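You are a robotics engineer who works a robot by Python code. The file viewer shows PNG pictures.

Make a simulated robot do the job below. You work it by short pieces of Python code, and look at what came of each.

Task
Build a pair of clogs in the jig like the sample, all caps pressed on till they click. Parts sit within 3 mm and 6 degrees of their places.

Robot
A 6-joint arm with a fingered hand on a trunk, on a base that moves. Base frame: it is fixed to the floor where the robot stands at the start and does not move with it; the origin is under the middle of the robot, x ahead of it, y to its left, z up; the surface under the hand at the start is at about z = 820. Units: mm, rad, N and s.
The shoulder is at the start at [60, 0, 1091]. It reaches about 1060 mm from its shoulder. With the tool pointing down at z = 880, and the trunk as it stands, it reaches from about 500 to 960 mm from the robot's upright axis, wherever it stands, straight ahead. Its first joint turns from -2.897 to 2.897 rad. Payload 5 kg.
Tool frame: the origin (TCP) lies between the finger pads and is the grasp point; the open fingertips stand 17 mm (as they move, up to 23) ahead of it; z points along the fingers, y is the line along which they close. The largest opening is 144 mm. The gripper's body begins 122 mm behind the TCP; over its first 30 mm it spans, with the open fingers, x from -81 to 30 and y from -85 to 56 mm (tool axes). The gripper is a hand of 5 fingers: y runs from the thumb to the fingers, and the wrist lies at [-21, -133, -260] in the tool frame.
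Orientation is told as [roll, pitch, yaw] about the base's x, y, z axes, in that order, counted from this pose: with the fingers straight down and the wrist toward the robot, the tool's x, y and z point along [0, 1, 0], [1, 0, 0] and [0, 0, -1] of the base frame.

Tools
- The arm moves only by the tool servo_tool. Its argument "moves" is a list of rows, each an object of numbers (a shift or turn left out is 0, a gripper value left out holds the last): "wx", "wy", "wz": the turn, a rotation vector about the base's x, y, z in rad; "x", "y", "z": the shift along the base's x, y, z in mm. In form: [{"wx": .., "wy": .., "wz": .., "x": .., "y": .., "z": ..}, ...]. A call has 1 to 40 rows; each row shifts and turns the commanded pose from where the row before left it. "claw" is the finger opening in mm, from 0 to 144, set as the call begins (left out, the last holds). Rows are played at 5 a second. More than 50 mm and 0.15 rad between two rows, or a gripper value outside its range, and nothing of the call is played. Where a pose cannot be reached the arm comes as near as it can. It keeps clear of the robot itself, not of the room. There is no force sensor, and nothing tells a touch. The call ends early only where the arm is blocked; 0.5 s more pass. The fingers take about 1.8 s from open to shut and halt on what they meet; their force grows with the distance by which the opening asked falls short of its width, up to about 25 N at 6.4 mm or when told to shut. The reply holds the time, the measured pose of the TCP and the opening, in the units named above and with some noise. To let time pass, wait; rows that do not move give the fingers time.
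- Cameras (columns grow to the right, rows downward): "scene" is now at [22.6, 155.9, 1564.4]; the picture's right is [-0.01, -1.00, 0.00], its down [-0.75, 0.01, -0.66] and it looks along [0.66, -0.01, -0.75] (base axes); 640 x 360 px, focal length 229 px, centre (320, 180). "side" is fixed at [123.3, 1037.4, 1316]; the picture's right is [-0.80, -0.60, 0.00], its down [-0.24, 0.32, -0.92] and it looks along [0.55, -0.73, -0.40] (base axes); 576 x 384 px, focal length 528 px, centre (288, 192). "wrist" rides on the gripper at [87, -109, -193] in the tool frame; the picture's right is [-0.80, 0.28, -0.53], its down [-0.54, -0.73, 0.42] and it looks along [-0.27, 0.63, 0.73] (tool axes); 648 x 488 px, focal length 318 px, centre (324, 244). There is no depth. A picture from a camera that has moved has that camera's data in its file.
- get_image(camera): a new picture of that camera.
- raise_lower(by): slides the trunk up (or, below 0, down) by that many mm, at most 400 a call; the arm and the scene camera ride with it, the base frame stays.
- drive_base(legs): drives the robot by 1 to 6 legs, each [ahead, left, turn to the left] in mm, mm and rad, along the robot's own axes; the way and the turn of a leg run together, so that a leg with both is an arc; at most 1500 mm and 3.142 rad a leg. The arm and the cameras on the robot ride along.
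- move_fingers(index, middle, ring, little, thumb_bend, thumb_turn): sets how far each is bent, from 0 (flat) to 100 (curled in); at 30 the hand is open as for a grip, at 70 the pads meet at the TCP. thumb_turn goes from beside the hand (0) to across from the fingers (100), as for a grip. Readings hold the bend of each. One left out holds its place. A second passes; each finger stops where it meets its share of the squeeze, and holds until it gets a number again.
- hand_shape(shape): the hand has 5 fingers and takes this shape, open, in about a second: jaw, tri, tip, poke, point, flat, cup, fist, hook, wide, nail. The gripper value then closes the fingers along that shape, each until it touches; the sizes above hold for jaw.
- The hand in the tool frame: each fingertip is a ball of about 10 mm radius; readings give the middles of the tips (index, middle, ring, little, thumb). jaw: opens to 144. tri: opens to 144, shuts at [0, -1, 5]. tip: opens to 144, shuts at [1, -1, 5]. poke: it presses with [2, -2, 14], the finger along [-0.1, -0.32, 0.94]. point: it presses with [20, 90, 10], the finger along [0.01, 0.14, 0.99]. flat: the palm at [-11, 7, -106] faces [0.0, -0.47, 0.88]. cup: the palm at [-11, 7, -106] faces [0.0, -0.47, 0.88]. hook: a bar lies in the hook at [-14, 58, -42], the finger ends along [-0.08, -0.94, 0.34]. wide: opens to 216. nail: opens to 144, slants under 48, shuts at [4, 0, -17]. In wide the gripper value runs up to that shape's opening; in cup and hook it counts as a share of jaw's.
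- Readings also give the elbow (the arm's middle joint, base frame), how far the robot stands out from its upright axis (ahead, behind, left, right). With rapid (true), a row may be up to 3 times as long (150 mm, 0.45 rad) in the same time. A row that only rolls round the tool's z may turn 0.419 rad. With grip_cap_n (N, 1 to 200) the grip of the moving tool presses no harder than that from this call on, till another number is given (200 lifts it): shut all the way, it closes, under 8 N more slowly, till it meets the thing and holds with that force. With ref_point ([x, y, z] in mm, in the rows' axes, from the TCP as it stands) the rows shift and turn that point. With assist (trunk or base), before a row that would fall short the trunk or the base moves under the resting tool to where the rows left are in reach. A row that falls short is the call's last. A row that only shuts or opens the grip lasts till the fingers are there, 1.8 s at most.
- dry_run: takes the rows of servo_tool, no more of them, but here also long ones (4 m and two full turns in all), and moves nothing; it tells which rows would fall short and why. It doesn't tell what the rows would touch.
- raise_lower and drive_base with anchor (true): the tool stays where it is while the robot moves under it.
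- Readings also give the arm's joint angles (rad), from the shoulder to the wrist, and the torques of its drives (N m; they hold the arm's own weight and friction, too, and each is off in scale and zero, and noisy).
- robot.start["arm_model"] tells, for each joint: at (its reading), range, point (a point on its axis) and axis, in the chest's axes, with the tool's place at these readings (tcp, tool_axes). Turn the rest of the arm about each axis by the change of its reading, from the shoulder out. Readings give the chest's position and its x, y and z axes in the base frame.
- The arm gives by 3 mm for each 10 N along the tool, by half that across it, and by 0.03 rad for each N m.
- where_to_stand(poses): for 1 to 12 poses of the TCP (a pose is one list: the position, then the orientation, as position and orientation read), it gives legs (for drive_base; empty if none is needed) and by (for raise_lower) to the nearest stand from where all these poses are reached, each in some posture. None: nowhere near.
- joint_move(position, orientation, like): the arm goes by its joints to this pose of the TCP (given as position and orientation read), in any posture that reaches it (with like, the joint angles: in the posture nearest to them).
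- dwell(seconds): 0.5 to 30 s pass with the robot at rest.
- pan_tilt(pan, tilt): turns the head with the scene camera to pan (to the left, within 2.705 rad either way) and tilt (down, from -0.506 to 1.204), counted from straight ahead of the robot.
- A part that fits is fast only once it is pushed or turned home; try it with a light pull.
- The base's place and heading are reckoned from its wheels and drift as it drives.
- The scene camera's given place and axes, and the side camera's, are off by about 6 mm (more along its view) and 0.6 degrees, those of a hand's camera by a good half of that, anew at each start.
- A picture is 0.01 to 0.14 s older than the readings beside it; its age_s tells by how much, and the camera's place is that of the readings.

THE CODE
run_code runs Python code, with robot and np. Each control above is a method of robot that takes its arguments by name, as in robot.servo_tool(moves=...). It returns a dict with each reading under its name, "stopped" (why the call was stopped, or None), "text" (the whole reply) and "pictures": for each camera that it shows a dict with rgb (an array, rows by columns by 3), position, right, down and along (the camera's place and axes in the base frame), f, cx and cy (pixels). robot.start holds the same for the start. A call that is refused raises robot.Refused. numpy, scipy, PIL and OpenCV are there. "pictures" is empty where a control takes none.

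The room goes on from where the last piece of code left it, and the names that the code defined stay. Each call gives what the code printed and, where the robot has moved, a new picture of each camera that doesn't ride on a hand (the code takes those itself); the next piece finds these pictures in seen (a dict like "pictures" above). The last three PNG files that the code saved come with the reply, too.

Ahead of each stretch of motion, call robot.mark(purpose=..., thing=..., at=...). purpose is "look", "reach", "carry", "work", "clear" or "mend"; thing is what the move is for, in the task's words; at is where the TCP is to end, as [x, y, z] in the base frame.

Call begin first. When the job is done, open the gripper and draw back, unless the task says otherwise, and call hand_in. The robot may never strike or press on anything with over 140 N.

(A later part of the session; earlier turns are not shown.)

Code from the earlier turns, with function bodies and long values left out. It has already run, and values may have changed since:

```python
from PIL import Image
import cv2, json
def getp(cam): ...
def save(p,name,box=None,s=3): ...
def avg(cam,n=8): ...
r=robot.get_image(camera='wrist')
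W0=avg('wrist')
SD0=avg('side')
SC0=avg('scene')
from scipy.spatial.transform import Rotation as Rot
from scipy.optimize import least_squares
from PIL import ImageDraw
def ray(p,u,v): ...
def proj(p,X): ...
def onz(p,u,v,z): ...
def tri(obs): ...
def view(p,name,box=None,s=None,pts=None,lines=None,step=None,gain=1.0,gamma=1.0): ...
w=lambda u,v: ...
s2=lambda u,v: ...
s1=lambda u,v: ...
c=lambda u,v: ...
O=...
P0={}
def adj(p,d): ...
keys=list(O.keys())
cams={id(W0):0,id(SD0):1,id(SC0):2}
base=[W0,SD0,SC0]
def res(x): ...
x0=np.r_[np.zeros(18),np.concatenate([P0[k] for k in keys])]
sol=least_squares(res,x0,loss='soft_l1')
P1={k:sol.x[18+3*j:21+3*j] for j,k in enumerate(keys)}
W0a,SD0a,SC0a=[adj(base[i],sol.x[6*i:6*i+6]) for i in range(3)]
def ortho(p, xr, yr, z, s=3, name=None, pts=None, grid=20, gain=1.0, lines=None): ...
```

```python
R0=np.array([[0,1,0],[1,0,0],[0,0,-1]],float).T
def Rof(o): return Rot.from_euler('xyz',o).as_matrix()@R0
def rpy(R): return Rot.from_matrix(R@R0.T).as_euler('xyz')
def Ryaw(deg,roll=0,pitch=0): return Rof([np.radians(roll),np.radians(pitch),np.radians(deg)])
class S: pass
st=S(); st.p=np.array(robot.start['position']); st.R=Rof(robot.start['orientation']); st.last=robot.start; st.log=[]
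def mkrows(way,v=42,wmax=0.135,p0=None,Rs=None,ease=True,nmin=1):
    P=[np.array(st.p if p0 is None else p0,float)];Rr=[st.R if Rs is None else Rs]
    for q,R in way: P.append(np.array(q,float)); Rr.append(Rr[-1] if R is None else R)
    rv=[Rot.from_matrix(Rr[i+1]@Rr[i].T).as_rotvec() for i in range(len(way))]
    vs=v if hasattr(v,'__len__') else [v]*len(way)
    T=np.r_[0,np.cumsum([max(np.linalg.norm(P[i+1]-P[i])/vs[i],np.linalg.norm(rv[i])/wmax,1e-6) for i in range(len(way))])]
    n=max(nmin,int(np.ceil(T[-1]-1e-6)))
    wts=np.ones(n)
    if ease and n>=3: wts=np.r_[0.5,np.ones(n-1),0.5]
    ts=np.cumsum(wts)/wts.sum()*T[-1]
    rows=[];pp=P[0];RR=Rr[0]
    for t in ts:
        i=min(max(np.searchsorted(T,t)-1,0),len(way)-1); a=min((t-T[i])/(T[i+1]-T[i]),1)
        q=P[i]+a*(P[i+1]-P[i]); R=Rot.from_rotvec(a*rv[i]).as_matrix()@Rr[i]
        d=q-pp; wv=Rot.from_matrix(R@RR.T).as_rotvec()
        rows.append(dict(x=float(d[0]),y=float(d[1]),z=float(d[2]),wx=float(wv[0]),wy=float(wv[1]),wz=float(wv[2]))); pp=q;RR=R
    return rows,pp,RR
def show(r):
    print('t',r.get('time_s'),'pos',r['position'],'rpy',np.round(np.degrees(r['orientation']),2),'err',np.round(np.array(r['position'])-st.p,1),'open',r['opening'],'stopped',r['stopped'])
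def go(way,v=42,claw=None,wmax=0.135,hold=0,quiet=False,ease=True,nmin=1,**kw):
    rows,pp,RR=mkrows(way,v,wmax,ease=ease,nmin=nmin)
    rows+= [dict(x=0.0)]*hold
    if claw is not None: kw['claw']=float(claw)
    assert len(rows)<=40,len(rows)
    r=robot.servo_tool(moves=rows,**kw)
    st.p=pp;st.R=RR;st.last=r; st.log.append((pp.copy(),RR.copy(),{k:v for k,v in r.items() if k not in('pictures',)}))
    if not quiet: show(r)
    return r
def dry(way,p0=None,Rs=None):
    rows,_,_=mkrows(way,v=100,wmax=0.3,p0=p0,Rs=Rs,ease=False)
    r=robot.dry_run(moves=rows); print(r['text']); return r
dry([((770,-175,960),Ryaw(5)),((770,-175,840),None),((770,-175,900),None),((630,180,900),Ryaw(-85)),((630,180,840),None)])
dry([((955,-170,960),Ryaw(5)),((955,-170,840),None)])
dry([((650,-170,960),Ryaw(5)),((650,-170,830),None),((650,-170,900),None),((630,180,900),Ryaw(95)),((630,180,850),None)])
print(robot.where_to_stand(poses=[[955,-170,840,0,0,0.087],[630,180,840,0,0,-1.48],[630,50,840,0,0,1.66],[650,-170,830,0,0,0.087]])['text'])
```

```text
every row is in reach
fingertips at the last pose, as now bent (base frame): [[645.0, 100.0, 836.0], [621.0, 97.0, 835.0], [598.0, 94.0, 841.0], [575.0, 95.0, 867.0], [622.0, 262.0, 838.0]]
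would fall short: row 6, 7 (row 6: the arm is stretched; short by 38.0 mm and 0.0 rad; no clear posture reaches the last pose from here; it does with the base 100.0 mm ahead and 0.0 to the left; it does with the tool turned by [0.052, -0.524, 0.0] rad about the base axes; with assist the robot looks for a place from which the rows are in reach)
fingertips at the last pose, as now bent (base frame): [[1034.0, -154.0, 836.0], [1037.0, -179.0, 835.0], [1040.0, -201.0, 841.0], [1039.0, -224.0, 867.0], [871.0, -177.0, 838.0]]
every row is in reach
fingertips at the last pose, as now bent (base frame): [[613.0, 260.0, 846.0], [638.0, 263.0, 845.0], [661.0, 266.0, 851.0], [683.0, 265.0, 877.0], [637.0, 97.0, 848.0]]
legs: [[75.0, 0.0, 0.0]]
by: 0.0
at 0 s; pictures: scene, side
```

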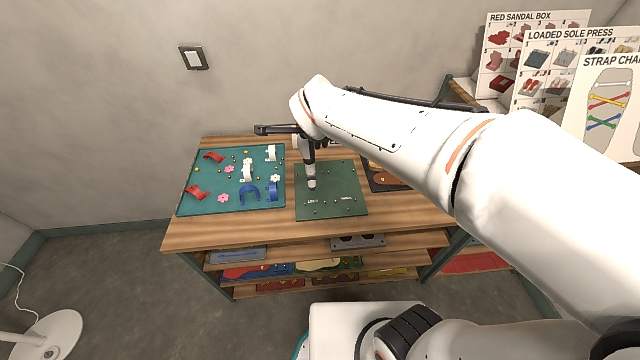

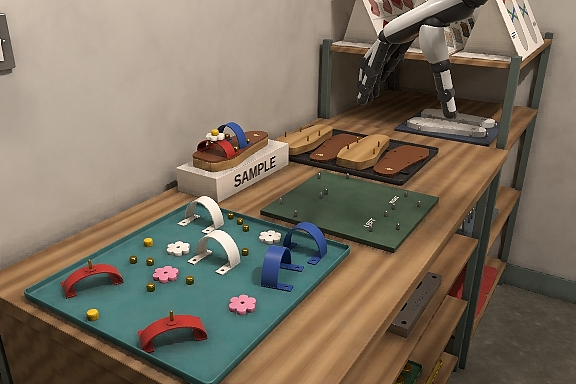

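```python
robot.mark(purpose="reach",thing="first sole",at=[770,-175,845])
r=robot.drive_base(legs=[[75,0,0]]); print(r['text'])
st.p=np.array(r['position']); st.R=Rof(r['orientation']); st.last=r
V={}
def snap(name,n=6,cams=('wrist',)):
    out=None
    for cmr in cams:
        p=avg(cmr,n if cmr=='wrist' else 2); p['read']={k:v for k,v in st.last.items() if k not in('pictures','text')}; p['cmd']=(st.p.copy(),st.R.copy())
        V[name if cmr=='wrist' else name+'_'+cmr]=p
        if out is None: out=p
    return out
p=snap('a0',cams=('wrist','side','scene')); print(p['position'],p['allpos'].std(0))
r=go([((670,0,1030),Ryaw(2.5))]); print(r['text'])
p=snap('a1',cams=('wrist','side','scene')); print(p['position'],p['allpos'].std(0))
view(V['a1'],'w.png')
```

```text
time_s: 1.4
position: [582.0, 174.4, 1084.6]
orientation: [-0.002, 0.001, -0.001]
opening: 143.9
shape: jaw
bend: [30.0, 30.0, 30.0, 30.0, 30.0, 97.0]
fingertips: [[9.1, 80.5, 4.8], [-16.2, 82.2, 6.3], [-38.6, 82.9, -0.3], [-60.6, 79.4, -26.4], [-0.3, -83.1, 2.7]]
joint angles: [-0.454, -0.25, 0.0, 2.155, -0.637, 0.801, 0.501]
joint torques: [0.09, -13.72, 0.33, -18.9, -1.2, -1.76, 0.08]
elbow: [88.9, -19.8, 1444.8]
trunk travel left (down, up): [-500.0, 90.0]
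robot x, y, heading: [74.4, 3.0, 0.001]
stands out: [617.0, 319.0, 319.0, 319.0]
chest position: [73.6, -0.4, 1090.2]
chest axes: [[1.0, 0.0002, -0.0005], [-0.0002, 1.0, -0.0007], [0.0005, 0.0007, 1.0]]
head pan, tilt: [-0.012, 0.852]
[ 473.6  262.7 1277.4] [0. 0. 0.]
t 3.5 pos [668.6, -0.4, 1030.0] rpy [-0.11  0.17  2.41] err [-1.4 -0.4  0. ] open 143.9 stopped None
time_s: 3.5
position: [668.6, -0.4, 1030.0]
orientation: [-0.002, 0.003, 0.042]
opening: 143.9
shape: jaw
bend: [30.0, 30.0, 30.0, 30.0, 30.0, 97.0]
fingertips: [[9.1, 80.5, 4.8], [-16.2, 82.2, 6.3], [-38.6, 82.9, -0.3], [-61.5, 79.5, -26.6], [-0.3, -83.1, 2.7]]
joint angles: [0.065, -0.049, 0.0, 2.098, 0.012, 0.525, -0.353]
joint torques: [0.27, -18.52, 0.04, -18.01, 0.28, -2.04, 0.12]
elbow: [155.9, -3.1, 1445.7]
joints allow a turn about the tool's z of: [0.0, 0.0]
trunk travel left (down, up): [-500.0, 90.0]
robot x, y, heading: [74.5, 3.0, 0.001]
stands out: [705.0, 319.0, 319.0, 319.0]
chest position: [73.7, -0.8, 1090.3]
chest axes: [[1.0, 0.0002, -0.0006], [-0.0002, 1.0, -0.0004], [0.0006, 0.0004, 1.0]]
head pan, tilt: [-0.012, 0.852]
[ 556.2   83.7 1224.8] [0. 0. 0.]
at 4 s; pictures: scene, side, w.png
```

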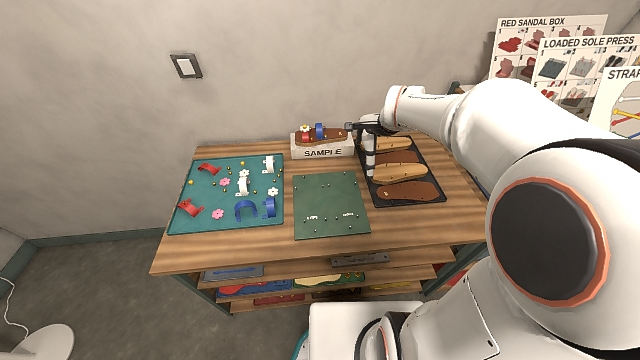

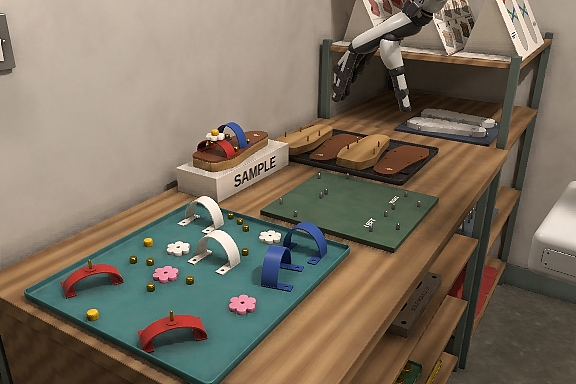

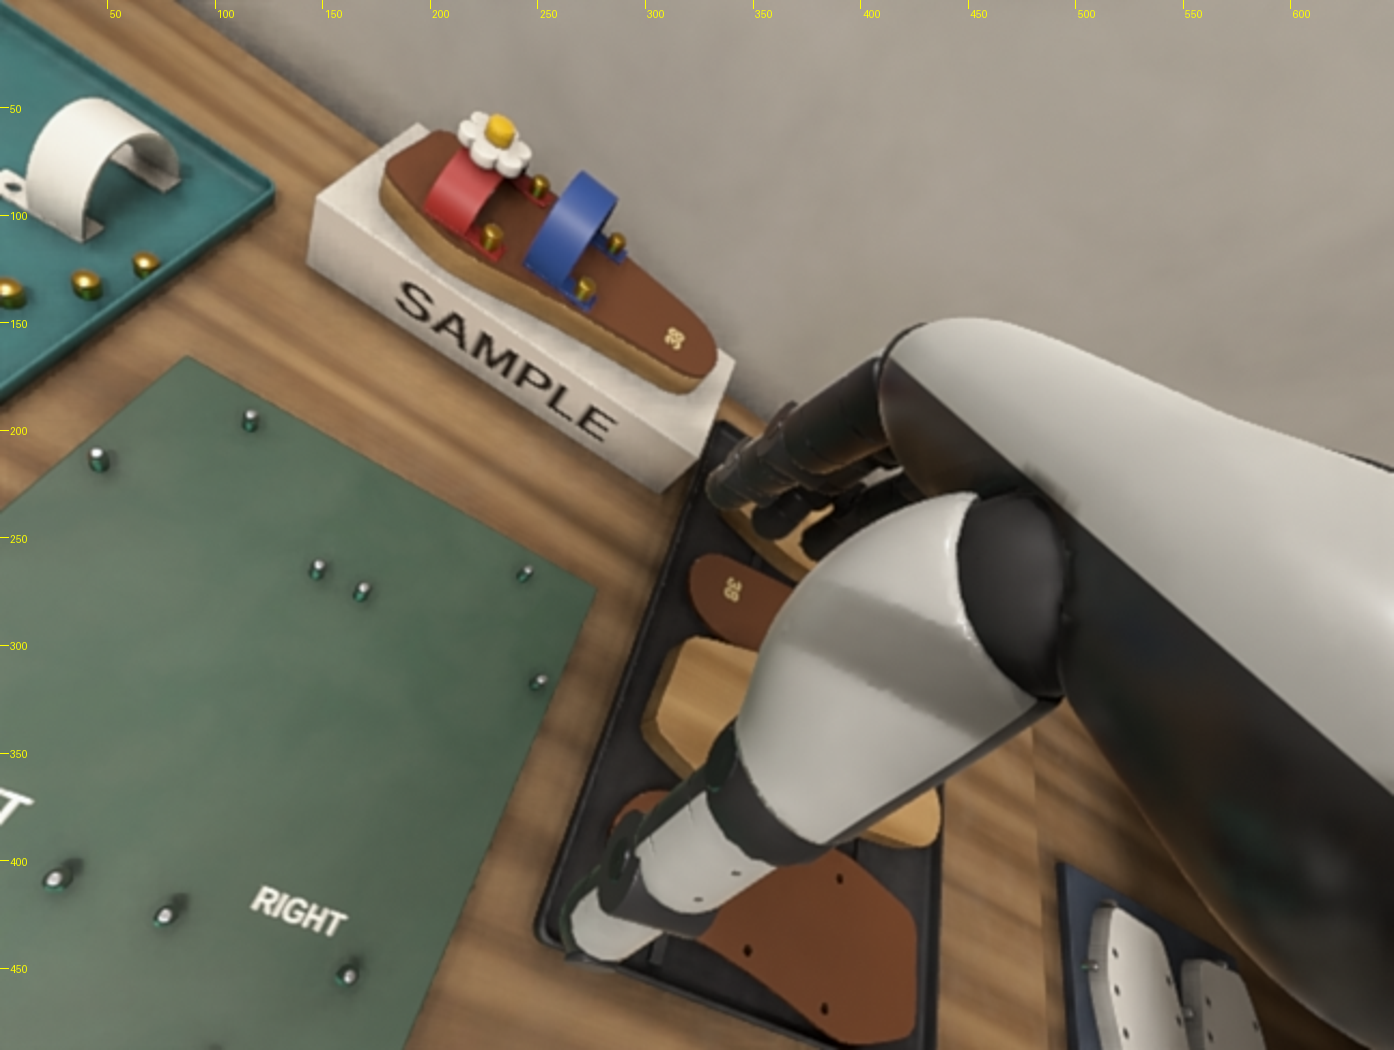

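```python
def camR(p): return np.stack([p['right'],p['down'],p['along']],1)
for nm,p,rd in (('W0',W0,robot.start),('a0',V['a0'],V['a0']['read']),('a1',V['a1'],V['a1']['read'])):
    R=Rof(rd['orientation']); print(nm,R.T@(p['position']-rd['position']),np.round((R.T@camR(p)).T.ravel(),4).tolist())
sc=adj(V['a1_scene'],sol.x[12:18])
ortho(sc,(460,1060),(-400,300),850,2,'o2.png',grid=20)
view(V['a1_scene'],'sc.png',(280,115,460,245))
view(V['a1'],'w.png',(160,40,350,200))
```

```text
W0 [  88.49 -109.59 -194.4 ] [-0.7959, 0.2856, -0.5338, -0.5436, -0.7253, 0.4224, -0.2666, 0.6264, 0.7325]
a0 [  87.81 -108.68 -192.87] [-0.7964, 0.2855, -0.5331, -0.5431, -0.7253, 0.4229, -0.2659, 0.6264, 0.7327]
a1 [  88.36 -109.35 -194.65] [-0.7959, 0.2844, -0.5345, -0.5433, -0.7248, 0.4236, -0.267, 0.6276, 0.7314]
at 4 s; pictures: o2.png, sc.png, w.png
```

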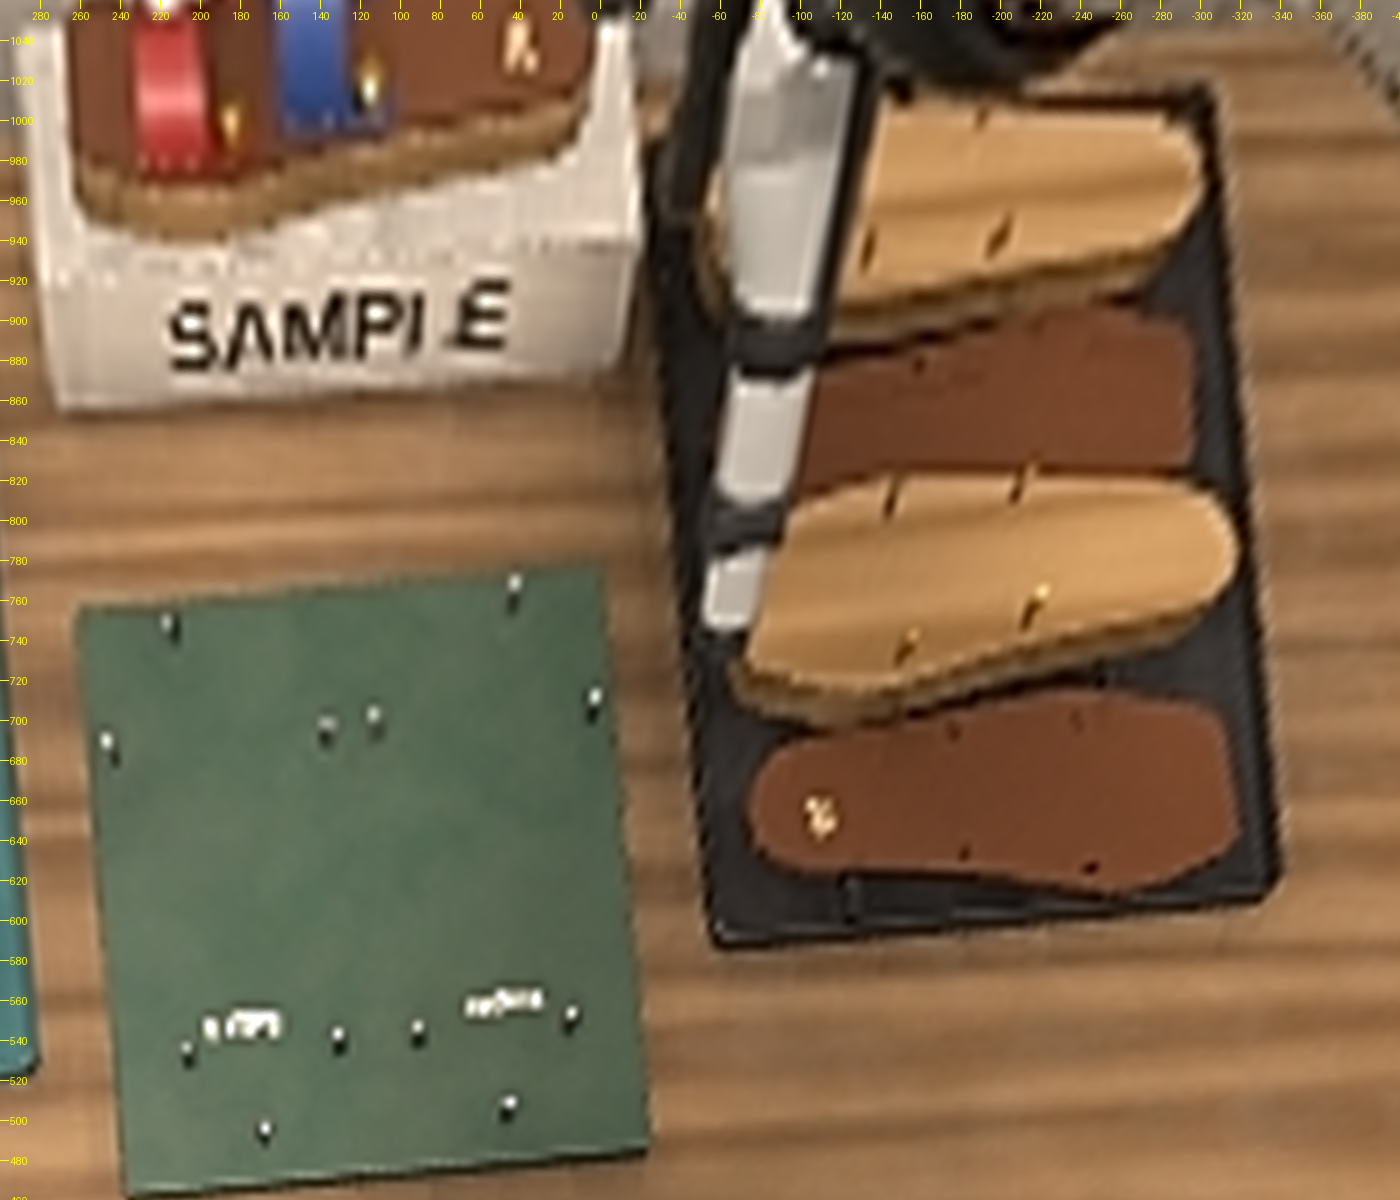

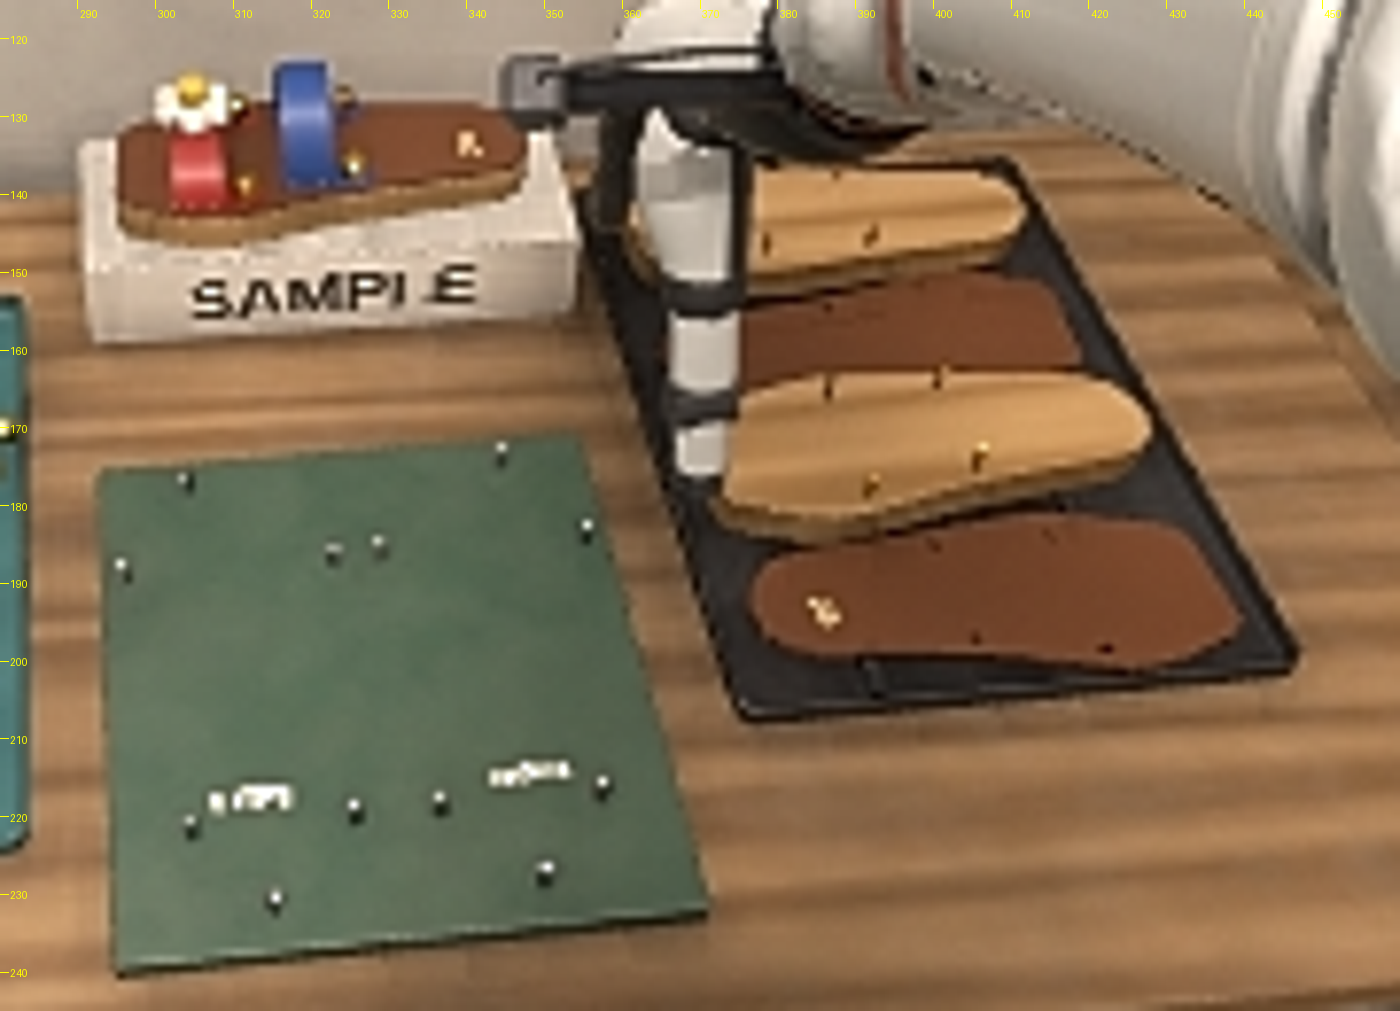

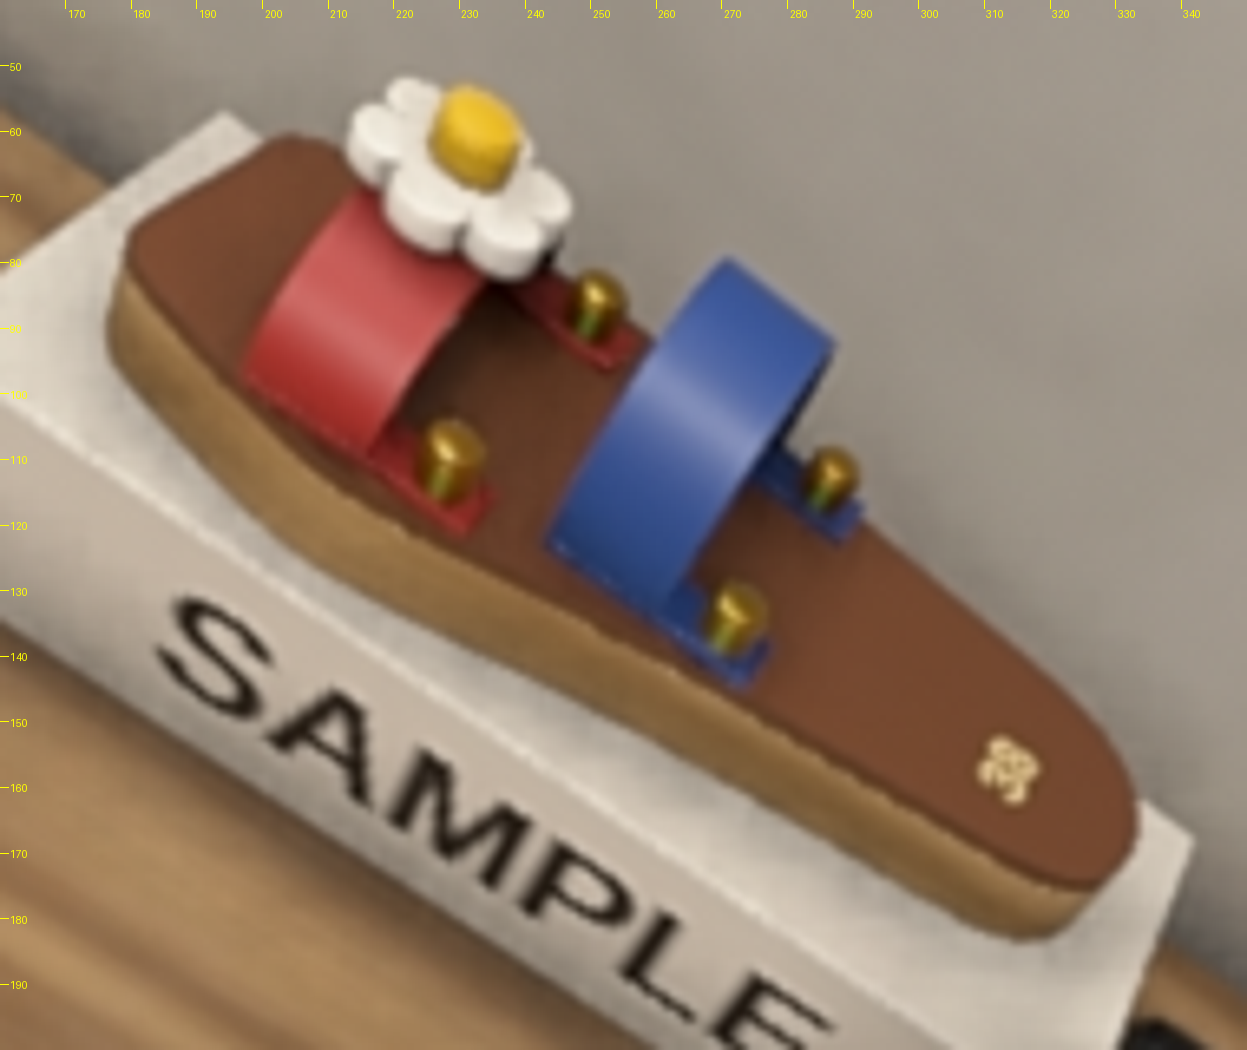

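```python
r=go([((765,-190,960),Ryaw(6))],claw=125)
p=snap('a2',cams=('wrist','side','scene'))
R=Rof(r['orientation']); print(R.T@(p['position']-r['position']))
view(V['a2'],'w.png')
ortho(V['a2'],(560,1060),(-380,60),850,2.4,'o2.png',grid=20)
```

```text
t 6.0 pos [766.6, -189.4, 961.3] rpy [-0.11  0.    5.96] err [1.6 0.6 1.3] open 126.2 stopped None
[  86.77 -110.65 -193.37]
at 6 s; pictures: scene, side, w.png, o2.png
```

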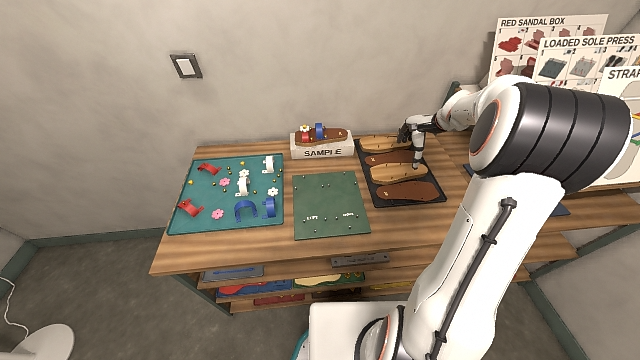

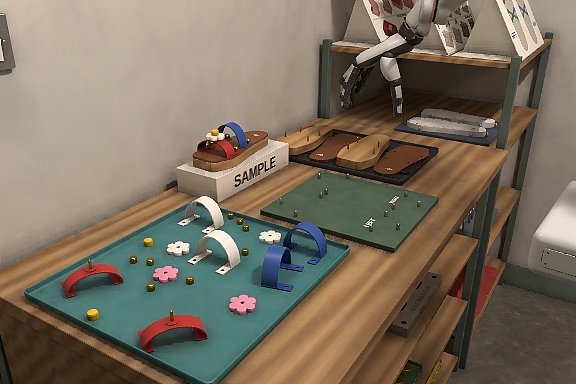

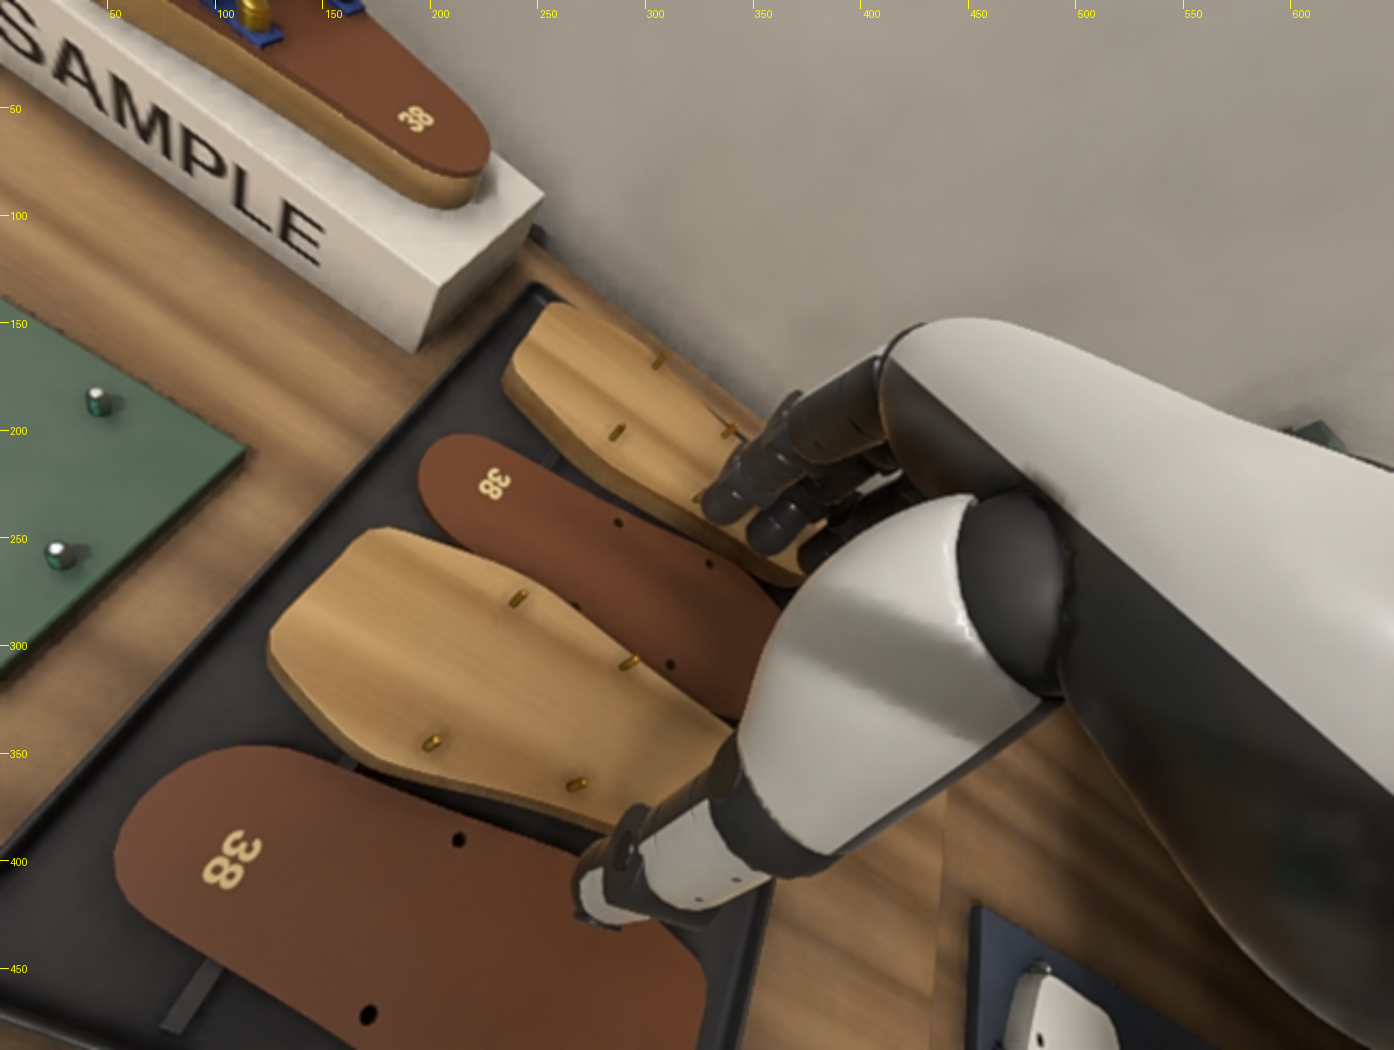

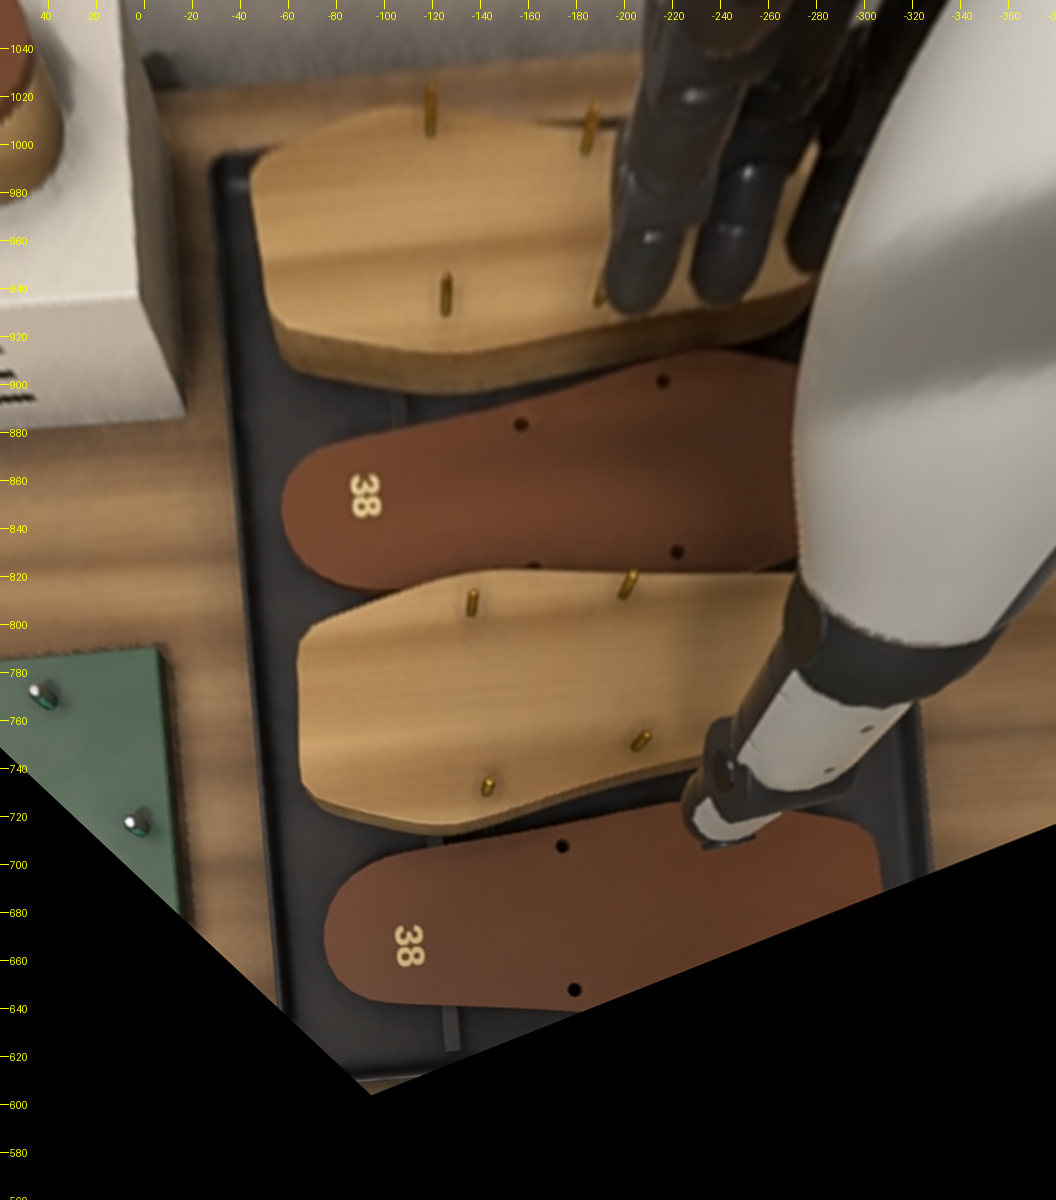

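```python
def montage(items,name,half=12,s=12,cols=5,gain=1.0,gamma=1.0):
    # items: (p,(u,v),label,pts,lines)
    tiles=[]
    for it in items:
        p,(u,v),lab=it[:3]; pts=it[3] if len(it)>3 else None; lines=it[4] if len(it)>4 else None
        u=int(round(u));v=int(round(v))
        im=view(p,None,(u-half,v-half,u+half,v+half),s,pts,lines,step=5 if half<=20 else 10,gain=gain,gamma=gamma)
        ImageDraw.Draw(im).text((im.width-90,im.height-14),lab,fill=(255,255,255)); tiles.append(im)
    w_=tiles[0].width; rows=(len(tiles)+cols-1)//cols
    M=Image.new('RGB',((w_+3)*min(cols,len(tiles)),(w_+3)*rows))
    for i,t in enumerate(tiles): M.paste(t,((i%cols)*(w_+3),(i//cols)*(w_+3)))
    M.save(name)
def blob(p,u,v,r=5,ch=None,sign=-1,it=3,thr=0.25):
    a=np.array(p['rgb'],float); g=a@np.array(ch if ch is not None else [1,0,0.])
    for _ in range(it):
        u0,v0=int(u),int(v); R_=int(r+3)
        ys,xs=np.mgrid[max(v0-R_,0):min(v0+R_+1,g.shape[0]),max(u0-R_,0):min(u0+R_+1,g.shape[1])]
        d=np.hypot(xs+.5-u,ys+.5-v); pa=g[ys,xs]
        bg=np.median(pa[(d>r)&(d<r+2.5)]); wv=sign*(pa-bg)*(d<=r); wv=np.clip(wv-thr*wv.max(),0,None)
        u=(wv*(xs+.5)).sum()/wv.sum(); v=(wv*(ys+.5)).sum()/wv.sum()
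    return np.array([u,v])
k=648/1394.
A1,A2=V['a1'],V['a2']
H={'i1_hl':{'a2':(459*k,840*k)},'i1_hr':{'a2':(368*k,1015*k),'a1':(748*k,951*k)},'i1_tl':{'a1':(840*k,879*k)},'i1_tr':{'a1':(824*k,1009*k)},
   'i2_hl':{'a2':(618*k,523*k)},'i2_tl':{'a2':(709*k,564*k)},'i2_tr':{'a2':(670*k,664*k)}}
for n,d in H.items():
    for vn in d: d[vn]=blob(V[vn],*d[vn],r=6 if n[:2]=='i1' else 4); 
print(H)
print(tri([(A2,*H['i1_hr']['a2']),(A1,*H['i1_hr']['a1'])]))
it=[(A2,(u*k,v*k),'a2') for u,v in [(518,598),(629,662),(432,743),(576,785),(659,360),(729,431),(617,432),(699,496),(97,402),(60,556)]]
it+=[(A1,(u*k,v*k),'a1') for u,v in [(525,573),(538,682),(97,460),(250,420),(317,568),(362,591),(55,879),(164,915),(347,975),(594,591)]]
montage(it,'m.png',11,13)
view(V['a0'],'w.png')
for vn in ('a1','a2'):
    p=V[vn];c_,R_=p['cmd']; print(R_.T@(p['position']-c_),np.round((R_.T@camR(p)).T.ravel(),4).tolist())
```

```text
{'i1_hl': {'a2': array([213.27, 390.5 ])}, 'i1_hr': {'a2': array([171.28, 471.82]), 'a1': array([347.55, 441.93])}, 'i1_tl': {'a1': array([390.39, 408.58])}, 'i1_tr': {'a1': array([383.31, 469.04])}, 'i2_hl': {'a2': array([287.45, 243.18])}, 'i2_tl': {'a2': array([329.83, 262.1 ])}, 'i2_tr': {'a2': array([311.61, 309.19])}}
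(array([ 646.79, -182.4 ,  837.92]), [array([-0.2 ,  1.25]), array([-0.07, -0.75])])
[  88.58 -110.04 -194.8 ] [-0.7953, 0.2847, -0.5352, -0.543, -0.727, 0.4203, -0.2695, 0.6249, 0.7327]
[  87.67 -108.93 -194.5 ] [-0.7954, 0.284, -0.5353, -0.5436, -0.7249, 0.4231, -0.2679, 0.6276, 0.731]
at 6 s; pictures: m.png, w.png
```

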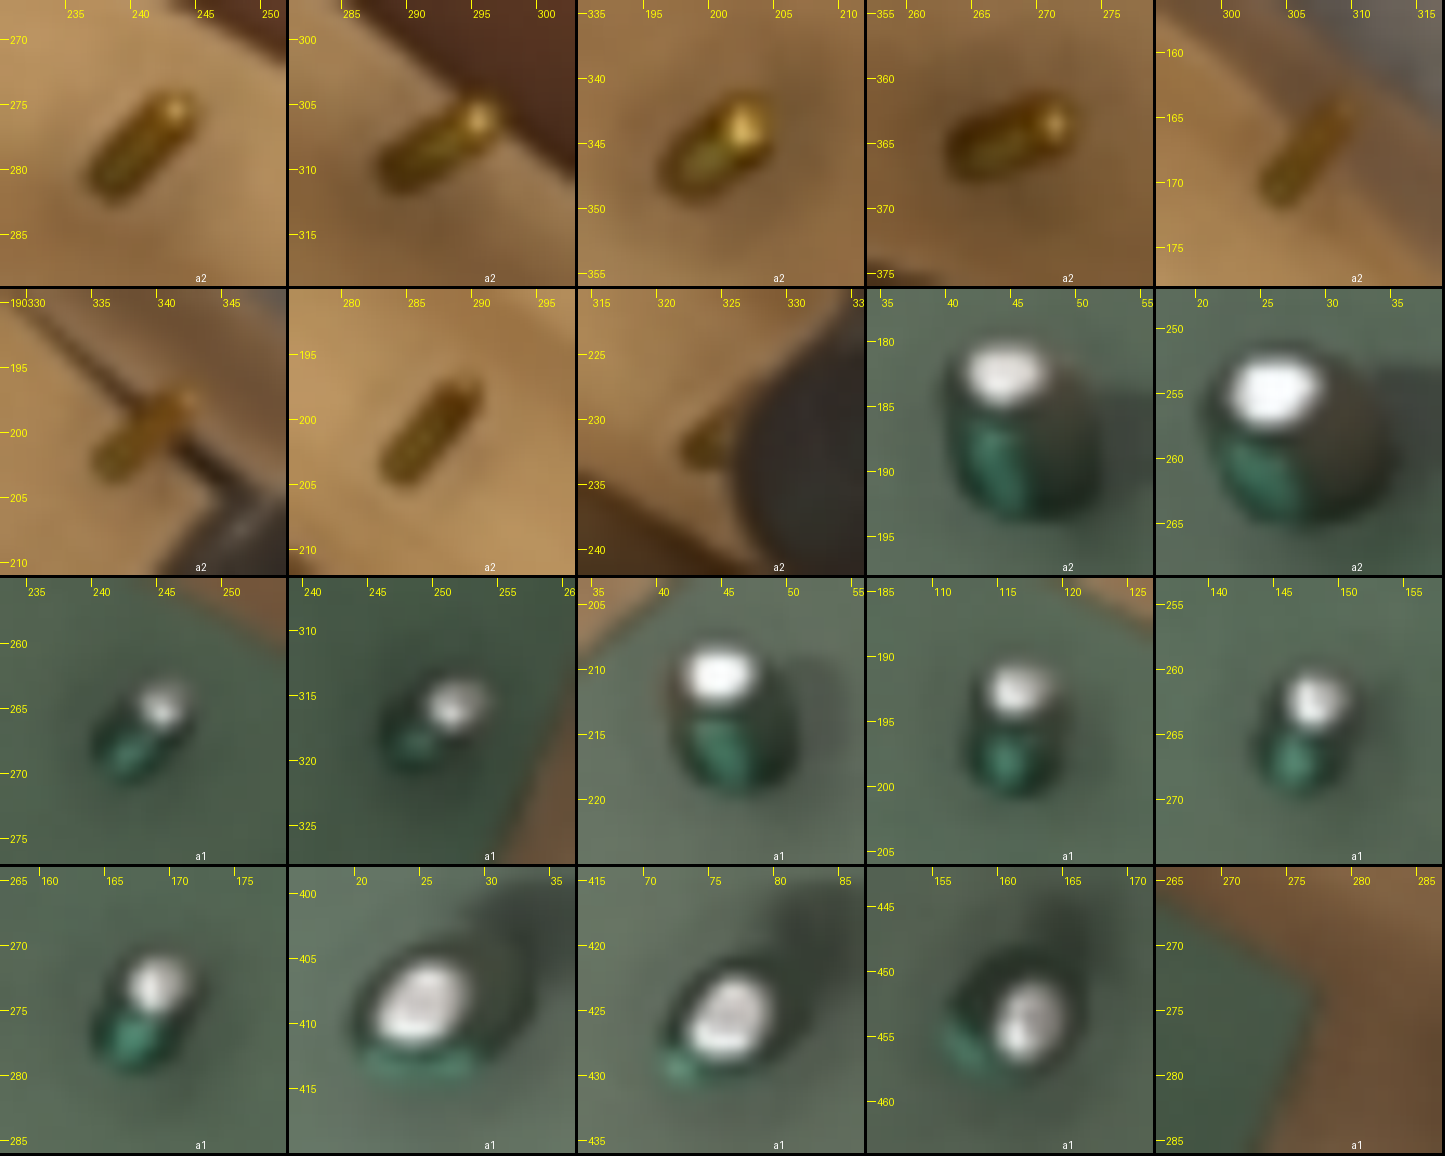

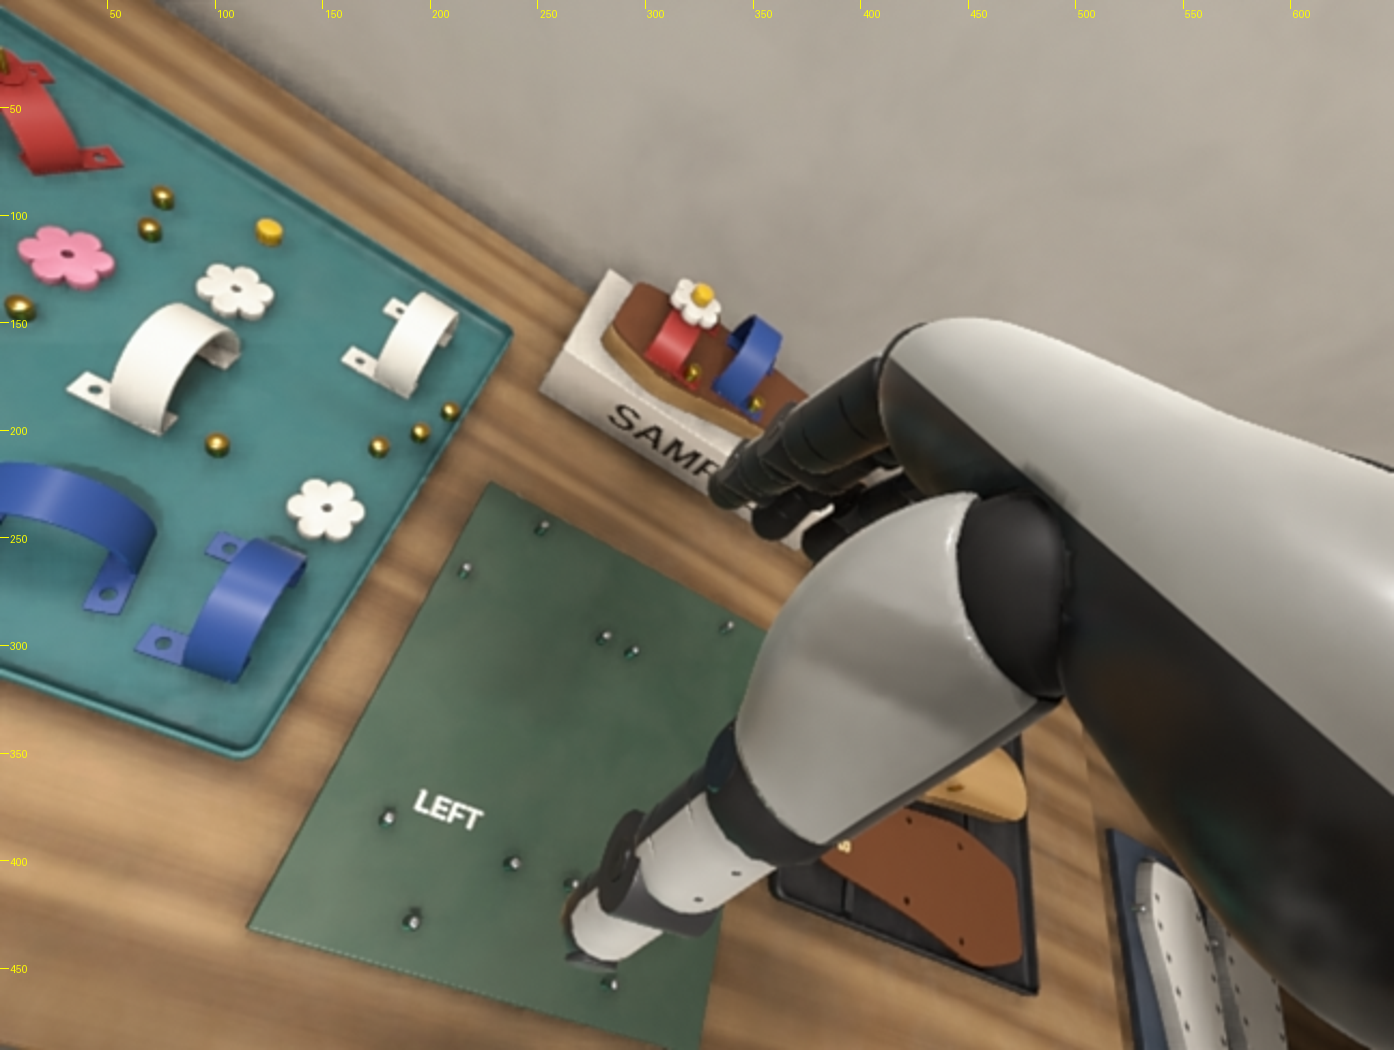

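```python
from scipy import ndimage as ndi
def samp(p,uv,img=None):
    a=p['rgb'] if img is None else img
    uv=np.asarray(uv); 
    return np.stack([ndi.map_coordinates(a[...,c],[uv[...,1]-.5,uv[...,0]-.5],order=1,mode='nearest') for c in range(3)],-1)
def edge_at(p,q,n,rng=3.0,dirc=None):
    # subpixel colour edge near pixel q along the unit normal n
    ts=np.arange(-rng-1.5,rng+1.51,0.25); tang=np.array([-n[1],n[0]])
    c=np.mean([samp(p,q+ts[:,None]*n+tang*o) for o in(-.7,0,.7)],0)
    g=ndi.gaussian_filter1d(c,2.0,axis=0,order=1)*4
    m=np.linalg.norm(g,axis=1) if dirc is None else g@(np.array(dirc,float)/np.linalg.norm(dirc))
    m2=m.copy(); m2[np.abs(ts)>rng]=-1e9
    i=int(np.argmax(m2)); 
    if abs(ts[i])>=rng-1e-6: return None,0
    den=m[i-1]-2*m[i]+m[i+1]; dt=0.5*(m[i-1]-m[i+1])/den*0.25 if den<0 else 0
    return q+(ts[i]+dt)*n,m[i]
def edge_line(p,a,b,n=20,rng=3,dirc=None):
    a=np.array(a,float);b=np.array(b,float);t=(b-a)/np.linalg.norm(b-a);nn=np.array([-t[1],t[0]])
    out=[edge_at(p,a+(b-a)*s,nn,rng,dirc)[0] for s in np.linspace(0,1,n)]
    return np.array([o for o in out if o is not None])
for p,a,b in [(V['a0'],(256*k,930*k),(690*k,1045*k)),(V['a0'],(252*k,918*k),(484*k,492*k)),(A1,(196*k,360*k),(588*k,587*k)),(A1,(592*k,602*k),(408*k,1040*k)),(V['a0'],(120*k,8*k),(530*k,290*k)),(W0,(5,383.5),(250,435))]:
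    E=edge_line(p,a,b,25,4); c0=E.mean(0); _,_,vt=np.linalg.svd(E-c0); s_=(E-c0)@vt[0]; d=(E-c0)@vt[1]
    print(np.round(d,1), 'sag',np.polyfit(s_/np.abs(s_).max(),d,2)[0])
```

```text
[-0.4 -0.3 -0.3 -0.3 -0.2 -0.2 -0.1  0.  -0.   0.  -0.   0.2  0.2  0.2  0.5  0.4  0.6  0.7  1.1  1.2  0.7  0.9 -4.8] sag -1.7785118537882076
[ 0.6 -1.3  0.7  0.6  0.6  0.5 -1.2 -1.1 -1.2  0.5  0.6 -1.   0.7  0.5  0.5  0.7  0.8 -0.9  0.4 -0.9  0.5  0.6 -0.8 -0.8  0.5] sag -0.0776638134615966
[-0.1 -0.1 -0.1  0.   0.1 -0.1  0.1  0.   0.   0.2 -0.   0.2  0.1  0.1  0.  -0.1 -0.1 -0.2 -0.2 -0.1 -0.   0.1  0.  -0.   0.1] sag -0.07038085204748074
[ 0.6 -0.  -0.9 -1.  -0.6  0.3  0.5 -0.6  0.5  0.7  0.4  0.5 -0.6 -0.5  0.7  0.8  0.7 -0.6 -0.6  0.8  1.  -0.6 -0.4 -0.6 -0.5] sag -0.6379565876715735
[-0.1 -0.2 -0.4 -0.7 -0.1  0.1  0.4  0.4  0.   0.7  0.2  0.2  0.   0.2  0.   0.  -0.1 -0.3  0.   0.  -0.1 -0.1  0.1 -0.2 -0.2] sag -0.4320252485098031
[-1.8 -0.9 -0.   0.8  1.9  2.8 -1.5  3.1 -3.7  1.8  0.3 -3.9 -3.3 -1.6  3.1  1.   2. ] sag 0.9952664782855313
at 6 s; pictures: none, as the robot has not moved
```

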